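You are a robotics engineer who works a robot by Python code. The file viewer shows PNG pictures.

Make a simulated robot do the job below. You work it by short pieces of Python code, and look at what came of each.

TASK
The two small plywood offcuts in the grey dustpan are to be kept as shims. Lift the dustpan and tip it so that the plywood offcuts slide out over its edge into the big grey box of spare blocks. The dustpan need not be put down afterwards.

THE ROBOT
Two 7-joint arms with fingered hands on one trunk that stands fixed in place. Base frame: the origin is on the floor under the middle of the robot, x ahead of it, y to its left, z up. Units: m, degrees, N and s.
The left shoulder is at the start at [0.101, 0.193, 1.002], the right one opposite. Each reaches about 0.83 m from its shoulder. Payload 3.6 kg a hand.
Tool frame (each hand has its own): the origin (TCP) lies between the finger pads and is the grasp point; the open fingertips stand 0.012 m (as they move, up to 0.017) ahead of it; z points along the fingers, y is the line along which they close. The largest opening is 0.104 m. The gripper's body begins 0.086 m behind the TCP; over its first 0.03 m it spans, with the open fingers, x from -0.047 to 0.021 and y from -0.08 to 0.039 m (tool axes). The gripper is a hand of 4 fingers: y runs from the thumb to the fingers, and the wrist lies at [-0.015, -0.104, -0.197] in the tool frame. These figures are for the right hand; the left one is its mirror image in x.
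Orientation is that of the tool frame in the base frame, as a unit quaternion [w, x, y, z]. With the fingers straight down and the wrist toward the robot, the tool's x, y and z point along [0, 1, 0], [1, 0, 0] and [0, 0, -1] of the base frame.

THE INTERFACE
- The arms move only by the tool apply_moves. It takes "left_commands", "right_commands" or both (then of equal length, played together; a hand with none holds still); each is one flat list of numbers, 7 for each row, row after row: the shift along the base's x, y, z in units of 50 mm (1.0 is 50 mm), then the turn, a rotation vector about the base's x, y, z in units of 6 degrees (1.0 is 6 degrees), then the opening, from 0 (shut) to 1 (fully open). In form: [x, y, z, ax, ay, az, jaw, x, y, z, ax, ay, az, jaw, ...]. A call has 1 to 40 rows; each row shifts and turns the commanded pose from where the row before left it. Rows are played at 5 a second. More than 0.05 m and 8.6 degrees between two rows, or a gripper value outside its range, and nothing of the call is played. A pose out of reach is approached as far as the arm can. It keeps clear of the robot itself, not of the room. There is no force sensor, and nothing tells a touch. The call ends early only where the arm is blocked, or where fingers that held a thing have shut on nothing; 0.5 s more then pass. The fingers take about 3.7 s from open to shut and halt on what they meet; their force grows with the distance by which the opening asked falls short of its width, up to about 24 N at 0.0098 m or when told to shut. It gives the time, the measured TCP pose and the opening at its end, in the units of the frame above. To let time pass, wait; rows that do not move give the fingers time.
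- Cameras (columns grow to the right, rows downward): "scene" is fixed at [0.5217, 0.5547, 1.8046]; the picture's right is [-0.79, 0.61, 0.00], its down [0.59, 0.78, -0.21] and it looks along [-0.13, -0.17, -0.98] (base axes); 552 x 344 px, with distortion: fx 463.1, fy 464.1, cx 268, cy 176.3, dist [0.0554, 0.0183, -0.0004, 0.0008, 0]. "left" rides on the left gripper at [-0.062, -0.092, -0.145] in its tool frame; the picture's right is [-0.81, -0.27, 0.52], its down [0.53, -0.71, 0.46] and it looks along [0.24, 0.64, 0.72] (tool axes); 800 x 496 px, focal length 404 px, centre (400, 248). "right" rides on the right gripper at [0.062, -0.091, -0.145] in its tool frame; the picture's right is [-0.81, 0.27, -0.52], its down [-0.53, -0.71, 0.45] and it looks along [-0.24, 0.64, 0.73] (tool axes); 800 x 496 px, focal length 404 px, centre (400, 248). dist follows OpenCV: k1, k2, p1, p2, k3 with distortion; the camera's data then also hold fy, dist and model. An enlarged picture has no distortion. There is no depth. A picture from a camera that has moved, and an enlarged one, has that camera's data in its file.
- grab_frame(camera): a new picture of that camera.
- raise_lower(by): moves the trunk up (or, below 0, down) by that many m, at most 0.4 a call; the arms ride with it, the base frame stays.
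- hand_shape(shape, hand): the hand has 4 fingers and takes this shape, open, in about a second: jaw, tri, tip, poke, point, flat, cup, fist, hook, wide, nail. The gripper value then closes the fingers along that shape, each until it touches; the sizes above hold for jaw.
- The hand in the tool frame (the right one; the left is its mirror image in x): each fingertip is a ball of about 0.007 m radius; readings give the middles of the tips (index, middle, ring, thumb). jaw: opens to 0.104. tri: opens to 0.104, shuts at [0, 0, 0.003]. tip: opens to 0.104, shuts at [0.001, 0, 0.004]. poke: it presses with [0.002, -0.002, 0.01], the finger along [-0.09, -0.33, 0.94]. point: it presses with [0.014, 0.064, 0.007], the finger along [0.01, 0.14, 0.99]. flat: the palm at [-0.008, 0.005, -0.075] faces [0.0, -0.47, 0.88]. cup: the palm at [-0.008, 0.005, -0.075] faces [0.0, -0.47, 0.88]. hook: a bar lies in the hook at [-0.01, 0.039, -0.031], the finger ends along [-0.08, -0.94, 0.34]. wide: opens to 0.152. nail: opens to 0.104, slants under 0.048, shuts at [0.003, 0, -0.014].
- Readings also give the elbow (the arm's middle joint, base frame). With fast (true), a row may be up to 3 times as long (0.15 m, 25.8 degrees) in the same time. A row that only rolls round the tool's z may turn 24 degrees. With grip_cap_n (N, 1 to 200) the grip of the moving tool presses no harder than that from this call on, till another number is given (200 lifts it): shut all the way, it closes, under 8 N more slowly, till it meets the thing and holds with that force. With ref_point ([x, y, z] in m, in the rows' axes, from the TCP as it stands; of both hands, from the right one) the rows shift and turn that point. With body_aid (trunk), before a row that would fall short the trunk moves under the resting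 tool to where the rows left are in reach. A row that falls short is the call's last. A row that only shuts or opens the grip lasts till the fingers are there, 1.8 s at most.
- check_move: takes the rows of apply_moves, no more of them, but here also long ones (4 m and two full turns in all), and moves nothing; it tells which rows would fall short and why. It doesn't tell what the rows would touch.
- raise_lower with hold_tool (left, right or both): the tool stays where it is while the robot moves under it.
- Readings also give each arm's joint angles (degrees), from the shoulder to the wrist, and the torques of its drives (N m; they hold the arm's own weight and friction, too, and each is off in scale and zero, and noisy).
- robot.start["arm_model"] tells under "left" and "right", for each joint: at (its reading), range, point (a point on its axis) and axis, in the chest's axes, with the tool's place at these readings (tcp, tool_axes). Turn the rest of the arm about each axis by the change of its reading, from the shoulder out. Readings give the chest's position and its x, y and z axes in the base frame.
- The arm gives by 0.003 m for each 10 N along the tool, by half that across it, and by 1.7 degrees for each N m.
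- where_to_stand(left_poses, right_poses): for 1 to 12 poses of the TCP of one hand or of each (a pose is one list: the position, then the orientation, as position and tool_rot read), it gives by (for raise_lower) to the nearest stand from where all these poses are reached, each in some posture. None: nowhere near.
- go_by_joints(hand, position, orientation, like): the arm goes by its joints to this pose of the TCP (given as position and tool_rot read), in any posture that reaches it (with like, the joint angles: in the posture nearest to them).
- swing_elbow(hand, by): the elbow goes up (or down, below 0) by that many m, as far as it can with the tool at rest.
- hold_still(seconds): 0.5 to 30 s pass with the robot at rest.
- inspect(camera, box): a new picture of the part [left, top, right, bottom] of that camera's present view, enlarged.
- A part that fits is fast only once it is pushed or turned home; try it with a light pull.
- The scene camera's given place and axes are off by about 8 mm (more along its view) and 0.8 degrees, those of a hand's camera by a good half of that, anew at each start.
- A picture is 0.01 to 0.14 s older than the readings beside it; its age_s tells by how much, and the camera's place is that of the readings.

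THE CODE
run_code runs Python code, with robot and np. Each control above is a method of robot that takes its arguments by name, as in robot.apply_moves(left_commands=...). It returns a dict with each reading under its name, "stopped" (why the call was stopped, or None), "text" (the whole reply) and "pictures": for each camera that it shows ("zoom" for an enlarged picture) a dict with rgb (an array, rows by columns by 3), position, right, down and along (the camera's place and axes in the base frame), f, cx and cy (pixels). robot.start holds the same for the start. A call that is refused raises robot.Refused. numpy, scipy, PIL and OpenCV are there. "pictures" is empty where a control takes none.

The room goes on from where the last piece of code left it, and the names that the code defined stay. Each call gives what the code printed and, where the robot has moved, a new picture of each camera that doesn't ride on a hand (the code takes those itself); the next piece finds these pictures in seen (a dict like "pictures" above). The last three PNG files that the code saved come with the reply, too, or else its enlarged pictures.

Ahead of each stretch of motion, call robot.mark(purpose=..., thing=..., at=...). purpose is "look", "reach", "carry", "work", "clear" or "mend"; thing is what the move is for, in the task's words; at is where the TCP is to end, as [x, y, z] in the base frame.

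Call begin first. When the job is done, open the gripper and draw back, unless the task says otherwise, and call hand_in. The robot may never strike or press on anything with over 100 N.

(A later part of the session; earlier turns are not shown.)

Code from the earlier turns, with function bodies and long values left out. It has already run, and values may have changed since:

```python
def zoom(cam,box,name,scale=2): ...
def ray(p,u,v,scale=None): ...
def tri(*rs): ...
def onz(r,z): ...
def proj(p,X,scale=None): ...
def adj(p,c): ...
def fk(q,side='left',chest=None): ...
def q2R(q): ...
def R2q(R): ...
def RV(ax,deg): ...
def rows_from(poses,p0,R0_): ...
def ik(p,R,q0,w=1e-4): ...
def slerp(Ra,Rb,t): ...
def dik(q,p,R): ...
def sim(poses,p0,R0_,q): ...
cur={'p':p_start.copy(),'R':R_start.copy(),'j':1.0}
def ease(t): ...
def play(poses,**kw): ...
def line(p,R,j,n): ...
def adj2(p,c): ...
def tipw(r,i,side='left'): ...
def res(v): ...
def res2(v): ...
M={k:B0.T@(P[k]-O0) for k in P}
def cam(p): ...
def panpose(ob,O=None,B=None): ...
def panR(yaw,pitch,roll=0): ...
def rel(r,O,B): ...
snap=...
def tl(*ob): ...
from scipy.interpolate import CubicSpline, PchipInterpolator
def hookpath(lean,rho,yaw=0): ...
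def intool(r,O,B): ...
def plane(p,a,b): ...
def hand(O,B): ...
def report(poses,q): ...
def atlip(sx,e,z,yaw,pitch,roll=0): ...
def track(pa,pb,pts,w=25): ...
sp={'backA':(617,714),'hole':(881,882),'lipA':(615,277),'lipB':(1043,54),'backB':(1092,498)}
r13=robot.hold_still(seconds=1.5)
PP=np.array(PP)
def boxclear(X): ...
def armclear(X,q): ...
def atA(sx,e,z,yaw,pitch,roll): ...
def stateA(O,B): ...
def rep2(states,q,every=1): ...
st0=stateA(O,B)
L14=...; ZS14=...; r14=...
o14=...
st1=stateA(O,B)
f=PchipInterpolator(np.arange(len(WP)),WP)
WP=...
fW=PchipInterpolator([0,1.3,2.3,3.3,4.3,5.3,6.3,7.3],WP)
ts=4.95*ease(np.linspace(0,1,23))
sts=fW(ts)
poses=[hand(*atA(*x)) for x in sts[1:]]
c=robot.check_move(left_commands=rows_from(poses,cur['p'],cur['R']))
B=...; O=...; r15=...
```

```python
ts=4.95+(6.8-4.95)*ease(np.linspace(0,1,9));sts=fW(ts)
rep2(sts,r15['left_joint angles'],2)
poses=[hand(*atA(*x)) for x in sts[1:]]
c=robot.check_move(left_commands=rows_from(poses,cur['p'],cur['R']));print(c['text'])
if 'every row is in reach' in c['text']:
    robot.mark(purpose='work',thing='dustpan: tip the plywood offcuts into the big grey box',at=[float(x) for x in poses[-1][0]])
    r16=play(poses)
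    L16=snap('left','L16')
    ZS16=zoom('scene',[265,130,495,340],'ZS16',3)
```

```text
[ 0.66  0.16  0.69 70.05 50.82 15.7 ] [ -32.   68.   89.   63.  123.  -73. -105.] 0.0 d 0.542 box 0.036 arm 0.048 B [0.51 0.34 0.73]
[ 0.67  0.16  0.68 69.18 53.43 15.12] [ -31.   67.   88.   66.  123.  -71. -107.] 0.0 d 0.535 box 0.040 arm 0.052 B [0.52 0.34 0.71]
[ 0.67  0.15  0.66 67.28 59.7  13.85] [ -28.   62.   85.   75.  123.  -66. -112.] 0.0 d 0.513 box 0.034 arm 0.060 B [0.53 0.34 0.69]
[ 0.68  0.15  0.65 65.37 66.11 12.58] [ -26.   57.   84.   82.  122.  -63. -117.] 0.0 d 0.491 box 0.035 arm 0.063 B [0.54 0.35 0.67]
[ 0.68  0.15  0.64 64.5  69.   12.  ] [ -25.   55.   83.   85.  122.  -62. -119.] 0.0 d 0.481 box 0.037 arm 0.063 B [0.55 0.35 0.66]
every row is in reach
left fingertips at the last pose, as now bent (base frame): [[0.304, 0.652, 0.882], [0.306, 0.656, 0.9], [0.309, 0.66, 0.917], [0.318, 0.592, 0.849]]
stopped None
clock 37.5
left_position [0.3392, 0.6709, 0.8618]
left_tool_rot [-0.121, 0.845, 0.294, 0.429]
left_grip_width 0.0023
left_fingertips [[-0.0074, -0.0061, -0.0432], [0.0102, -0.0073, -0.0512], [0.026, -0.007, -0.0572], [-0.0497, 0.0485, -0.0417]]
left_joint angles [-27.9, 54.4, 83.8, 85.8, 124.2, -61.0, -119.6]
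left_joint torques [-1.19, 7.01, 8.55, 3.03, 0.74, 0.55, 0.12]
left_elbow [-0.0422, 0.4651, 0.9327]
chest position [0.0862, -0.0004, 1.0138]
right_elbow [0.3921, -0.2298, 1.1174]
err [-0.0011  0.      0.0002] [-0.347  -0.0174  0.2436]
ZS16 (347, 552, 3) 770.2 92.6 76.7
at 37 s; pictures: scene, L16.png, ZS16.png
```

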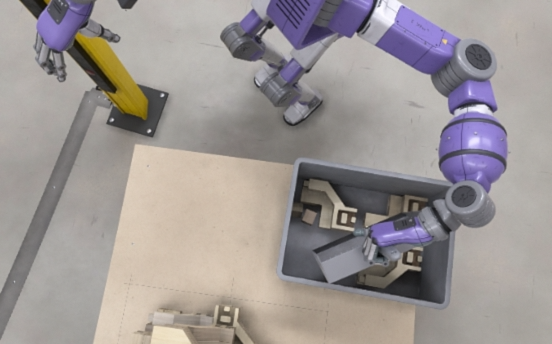

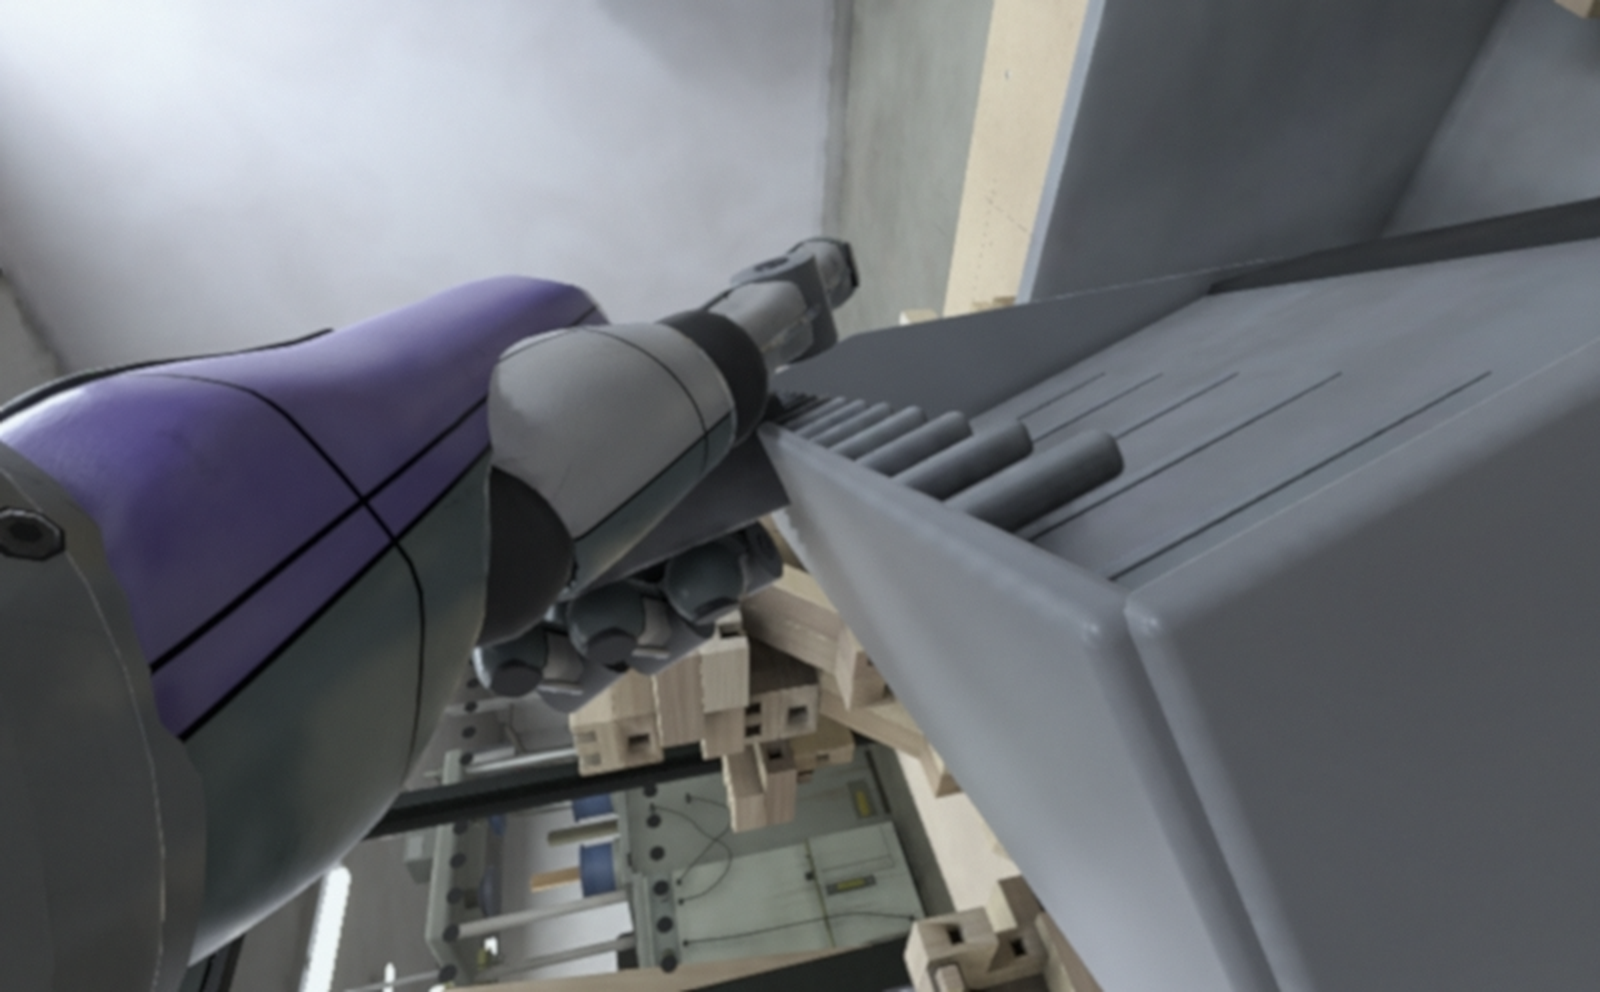

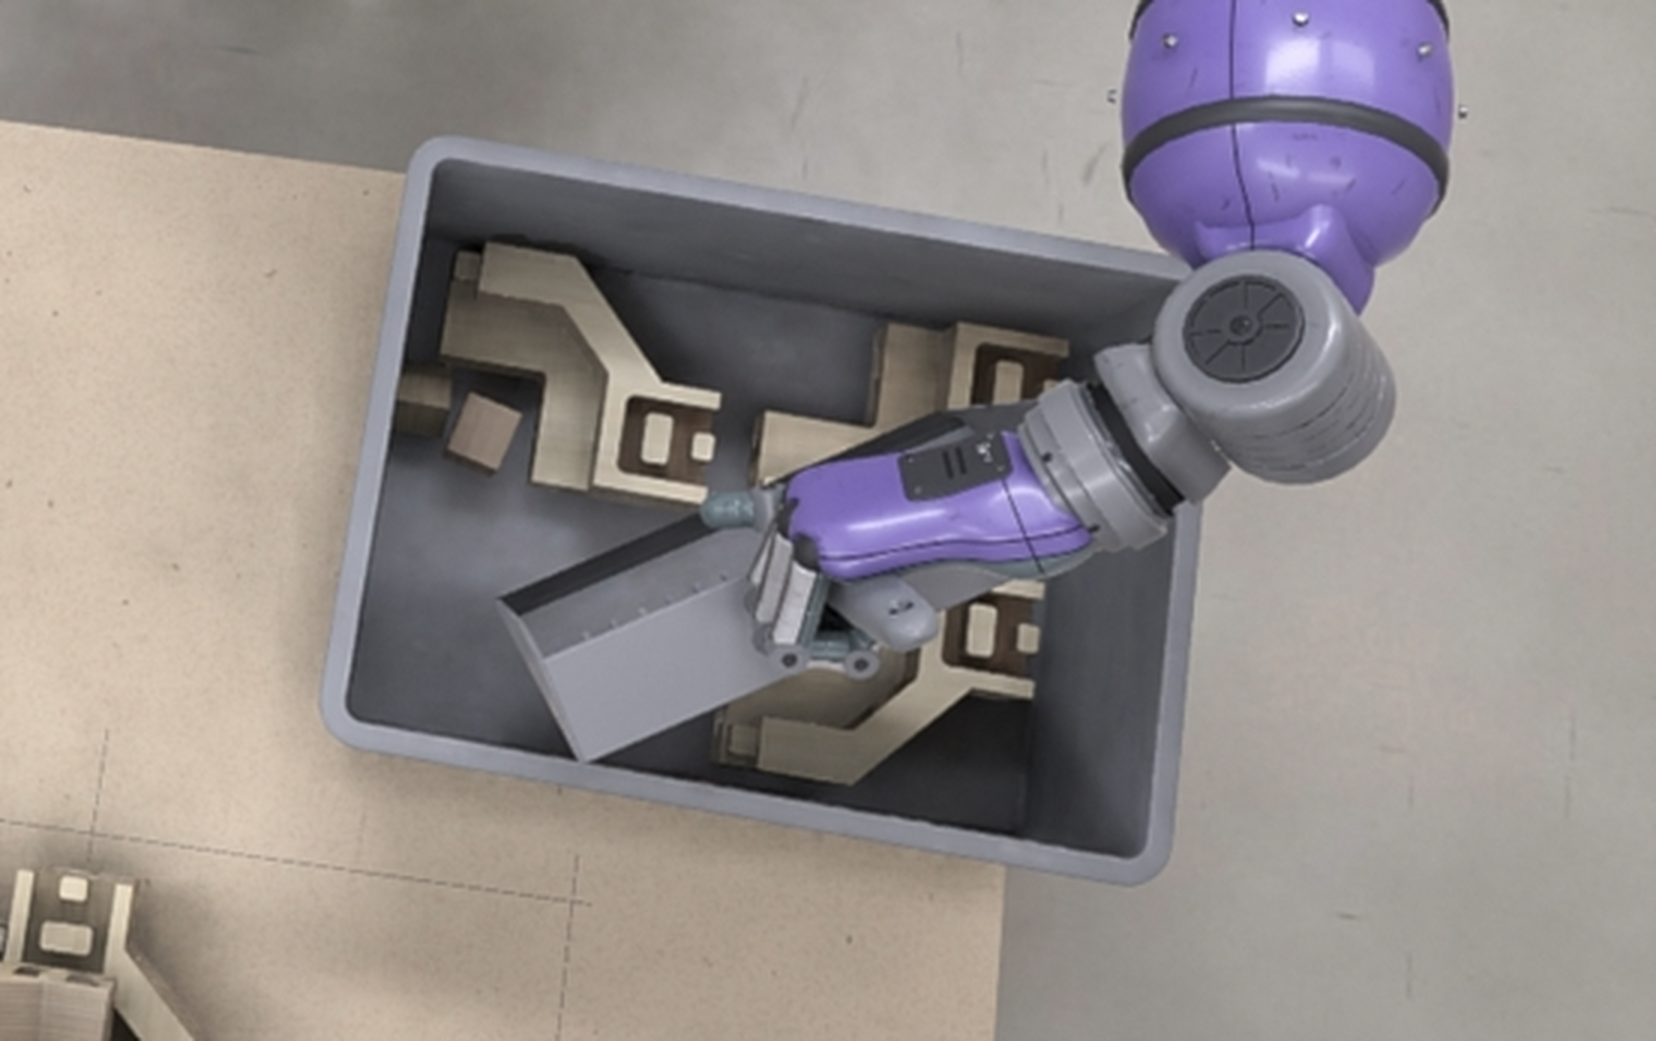

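```python
WP=np.array([sts[-1],(.635,.135,.735,68,48,14),(.55,.04,.785,70,22,16)])
f=PchipInterpolator([0,.45,1],WP);sts2=f(ease(np.linspace(0,1,13)))
rep2(sts2,r16['left_joint angles'],1)
poses=[hand(*atA(*x)) for x in sts2[1:]]
c=robot.check_move(left_commands=rows_from(poses,cur['p'],cur['R']));print(c['text'])
mc=min(boxclear(atA(*x)[0]+PP@atA(*x)[1].T) for x in sts2)
if 'every row is in reach' in c['text'] and mc>0.025:
    robot.mark(purpose='clear',thing='dustpan',at=[float(x) for x in poses[-1][0]])
    r17=play(poses)
    ZS17=zoom('scene',[215,90,495,340],'ZS17',3)
    L17=snap('left','L17')
    S17=snap('scene','S17')
```

```text
[ 0.68  0.15  0.64 64.5  69.   12.  ] [ -28.   55.   83.   85.  124.  -61. -120.] 0.0 d 0.481 box 0.037 arm 0.063 B [0.55 0.35 0.66]
[ 0.68  0.15  0.65 64.69 68.09 12.09] [ -28.   56.   84.   84.  124.  -62. -119.] 0.0 d 0.484 box 0.039 arm 0.063 B [0.54 0.35 0.67]
[ 0.67  0.15  0.66 65.2  65.56 12.35] [ -30.   58.   87.   82.  124.  -64. -116.] 0.0 d 0.492 box 0.044 arm 0.063 B [0.54 0.35 0.68]
[ 0.66  0.15  0.68 65.94 61.74 12.73] [ -32.   61.   90.   78.  125.  -67. -112.] 0.0 d 0.503 box 0.050 arm 0.059 B [0.53 0.35 0.71]
[ 0.66  0.14  0.7  66.78 56.93 13.2 ] [ -34.   64.   94.   73.  125.  -72. -107.] 0.0 d 0.517 box 0.045 arm 0.051 B [0.52 0.34 0.73]
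[ 0.64  0.14  0.72 67.59 51.46 13.7 ] [ -36.   68.   97.   67.  124.  -76. -103.] 0.0 d 0.532 box 0.051 arm 0.043 B [0.5  0.33 0.76]
[ 0.63  0.13  0.74 68.25 45.65 14.2 ] [-37.  71.  99.  61. 124. -81. -99.] 0.0 d 0.545 box 0.052 arm 0.035 B [0.49 0.32 0.78]
[ 0.61  0.12  0.76 68.83 39.82 14.68] [-38.  73. 100.  58. 125. -84. -94.] 0.0 d 0.552 box 0.052 arm 0.029 B [0.48 0.31 0.8 ]
[ 0.6   0.1   0.77 69.31 34.3  15.11] [-39.  74. 100.  58. 126. -85. -89.] 0.0 d 0.552 box 0.056 arm 0.025 B [0.46 0.29 0.82]
[ 0.58  0.08  0.78 69.66 29.42 15.48] [-40.  74.  98.  60. 128. -85. -85.] 0.0 d 0.548 box 0.064 arm 0.024 B [0.45 0.27 0.83]
[ 0.56  0.06  0.78 69.87 25.52 15.76] [-40.  73.  96.  63. 130. -83. -81.] 0.0 d 0.542 box 0.069 arm 0.024 B [0.43 0.25 0.84]
[ 0.55  0.04  0.78 69.97 22.94 15.94] [-40.  73.  94.  65. 132. -82. -79.] 0.0 d 0.537 box 0.073 arm 0.025 B [0.43 0.24 0.85]
[ 0.55  0.04  0.78 70.   22.   16.  ] [-40.  72.  93.  66. 133. -82. -78.] 0.0 d 0.535 box 0.075 arm 0.026 B [0.42 0.23 0.85]
every row is in reach
left fingertips at the last pose, as now bent (base frame): [[0.337, 0.625, 0.928], [0.342, 0.641, 0.938], [0.349, 0.654, 0.945], [0.356, 0.559, 0.939]]
stopped None
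clock 40.3
left_position [0.3601, 0.6267, 0.8916]
left_tool_rot [0.108, 0.871, 0.461, 0.132]
left_grip_width 0.0023
left_fingertips [[-0.0074, -0.0061, -0.0432], [0.0102, -0.0073, -0.0512], [0.026, -0.007, -0.0572], [-0.0497, 0.0485, -0.0417]]
left_joint angles [-40.0, 71.7, 93.6, 67.4, 132.1, -81.2, -77.4]
left_joint torques [1.86, 3.69, 8.23, 2.08, 1.02, 0.09, 0.37]
left_elbow [0.0323, 0.4987, 0.9893]
chest position [0.0842, 0.0012, 1.0135]
right_elbow [0.3921, -0.2298, 1.1174]
err [-0.0005  0.0011  0.0017] [0.1012 0.0313 0.5801]
ZS17 (347, 552, 3) 647.2 161.7 119.9
at 40 s; pictures: scene, ZS17.png, L17.png, S17.png
```

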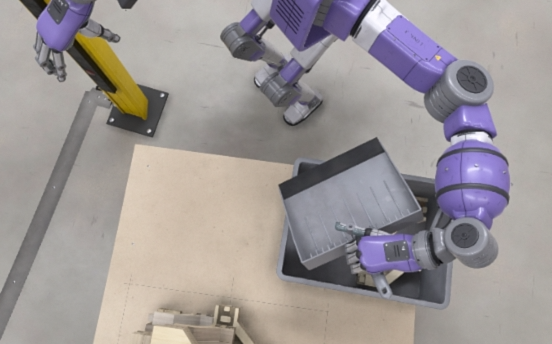

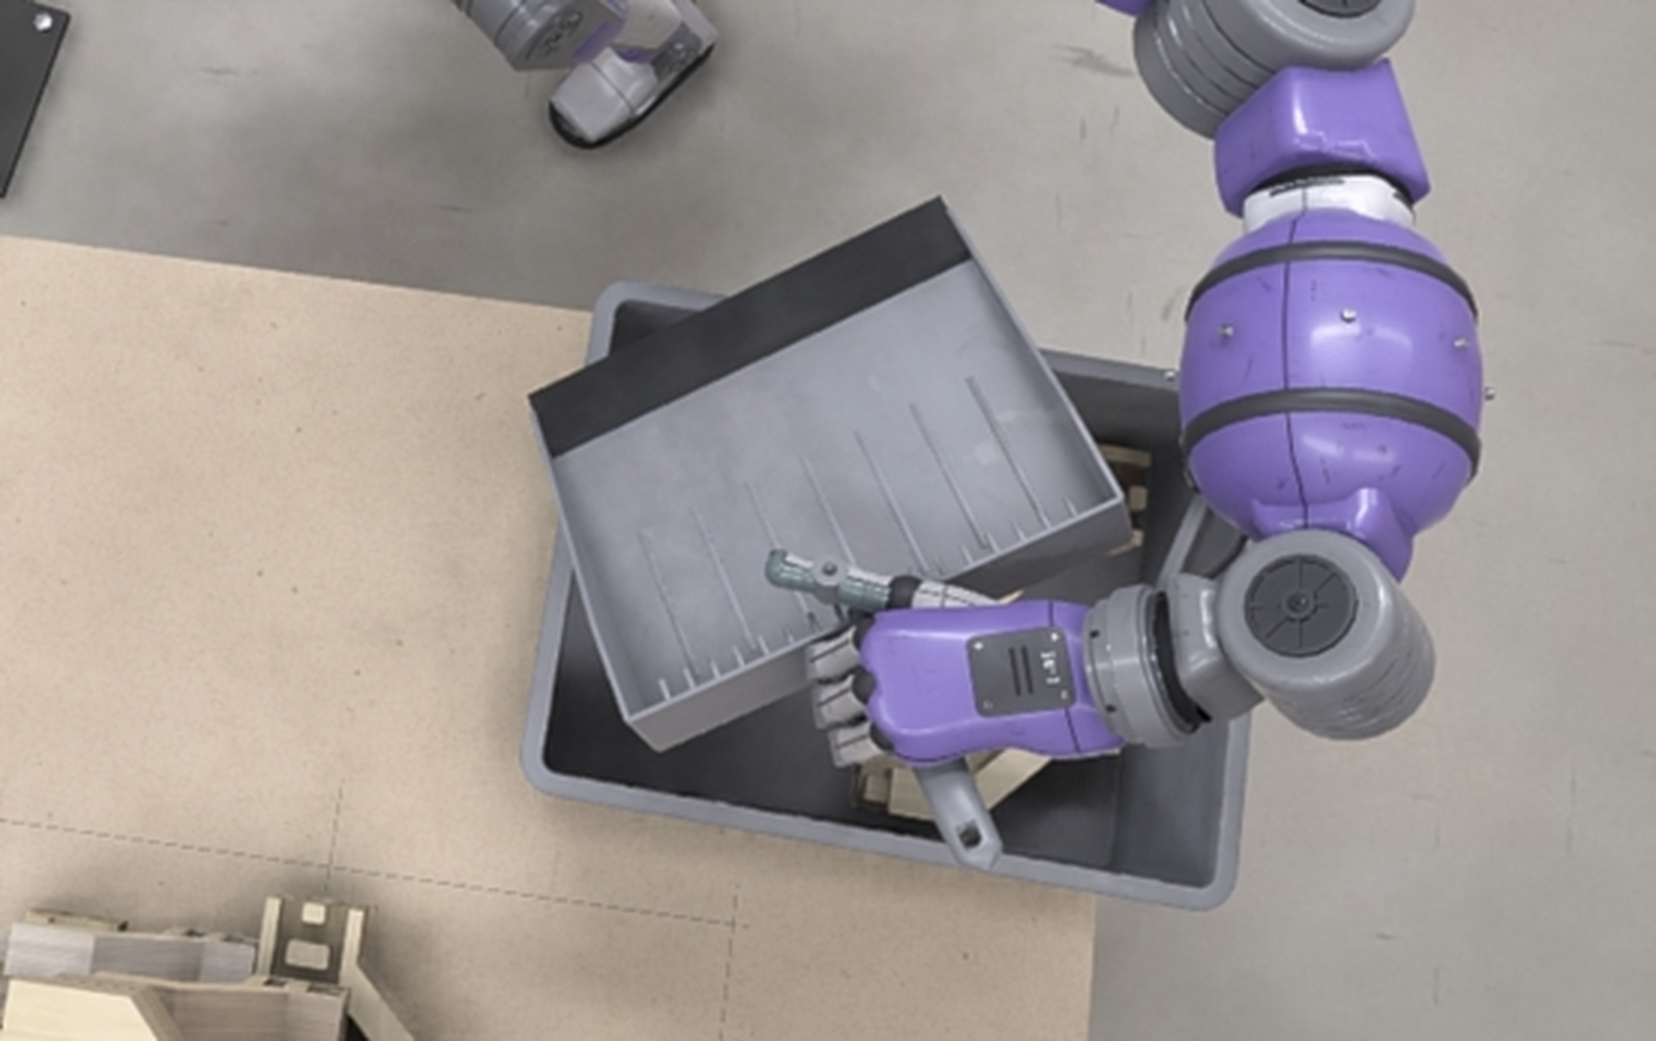

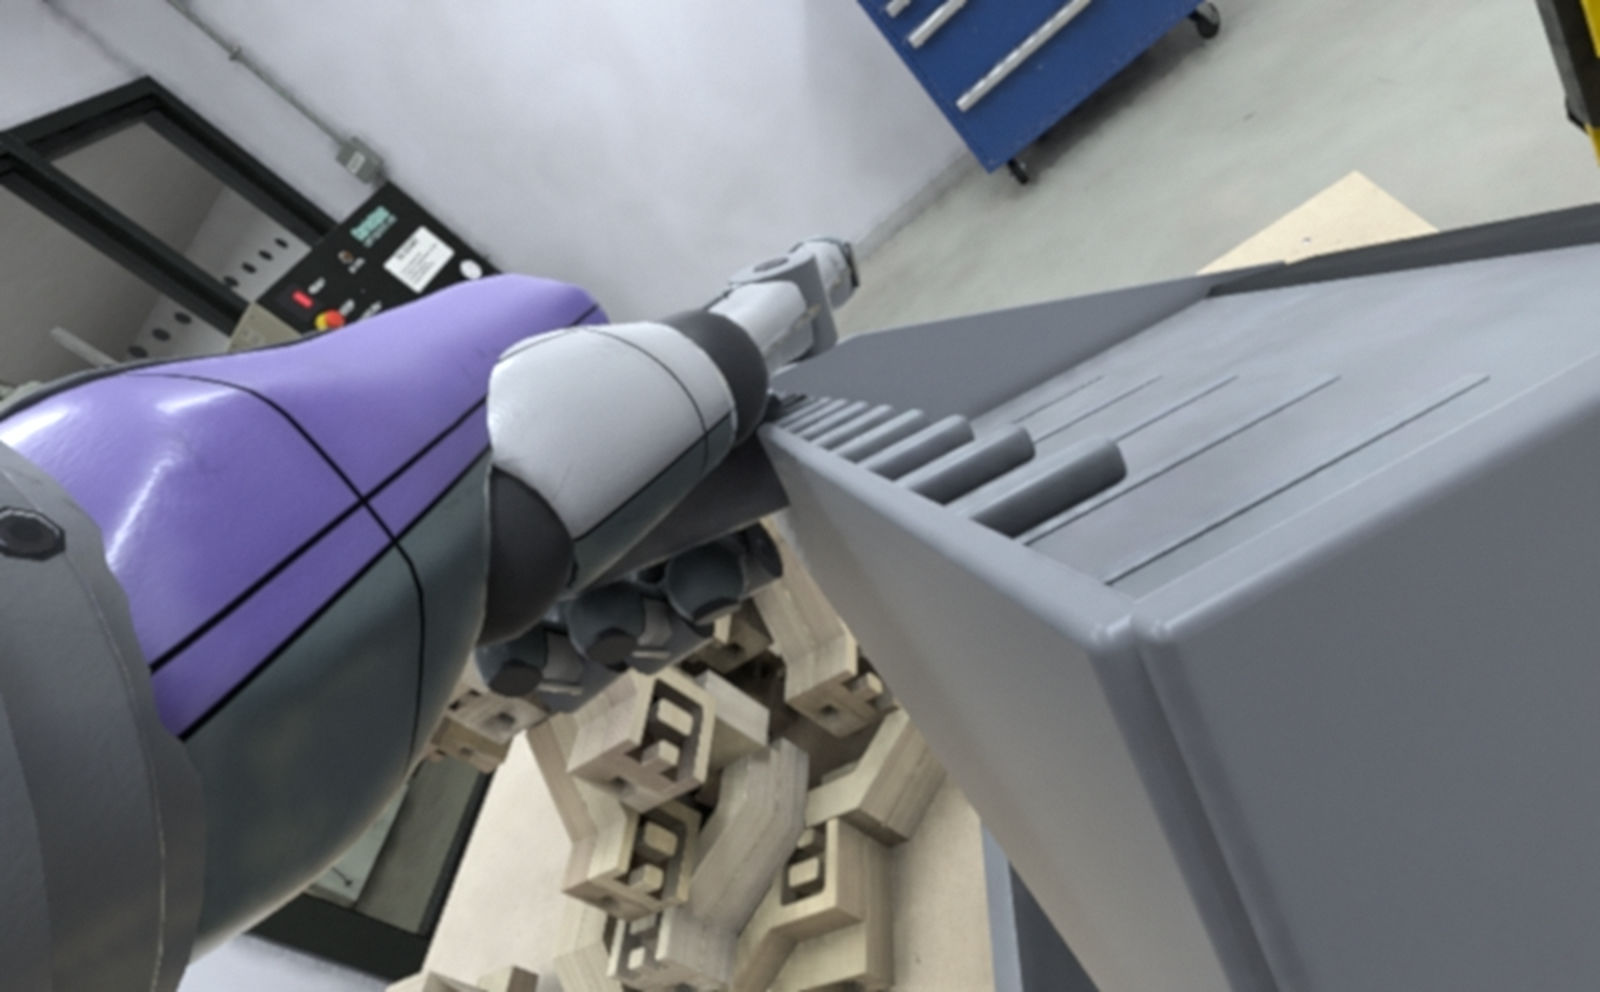

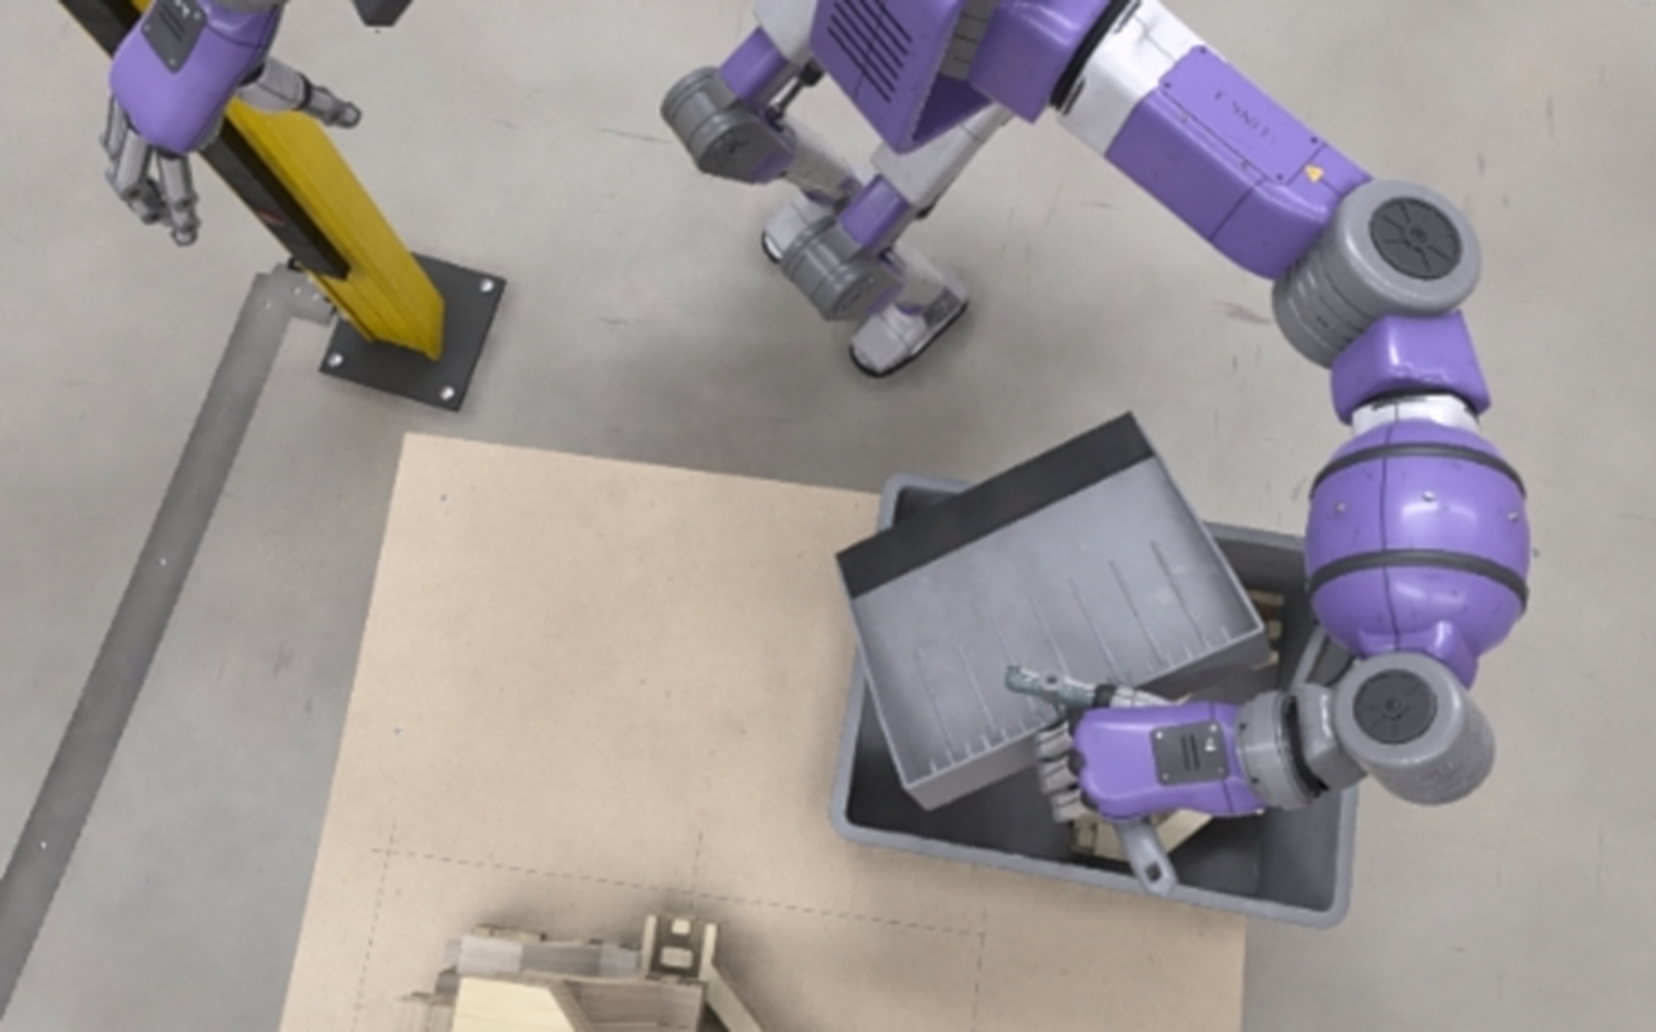

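Request:
hand_in()

```text
Handed in.
```

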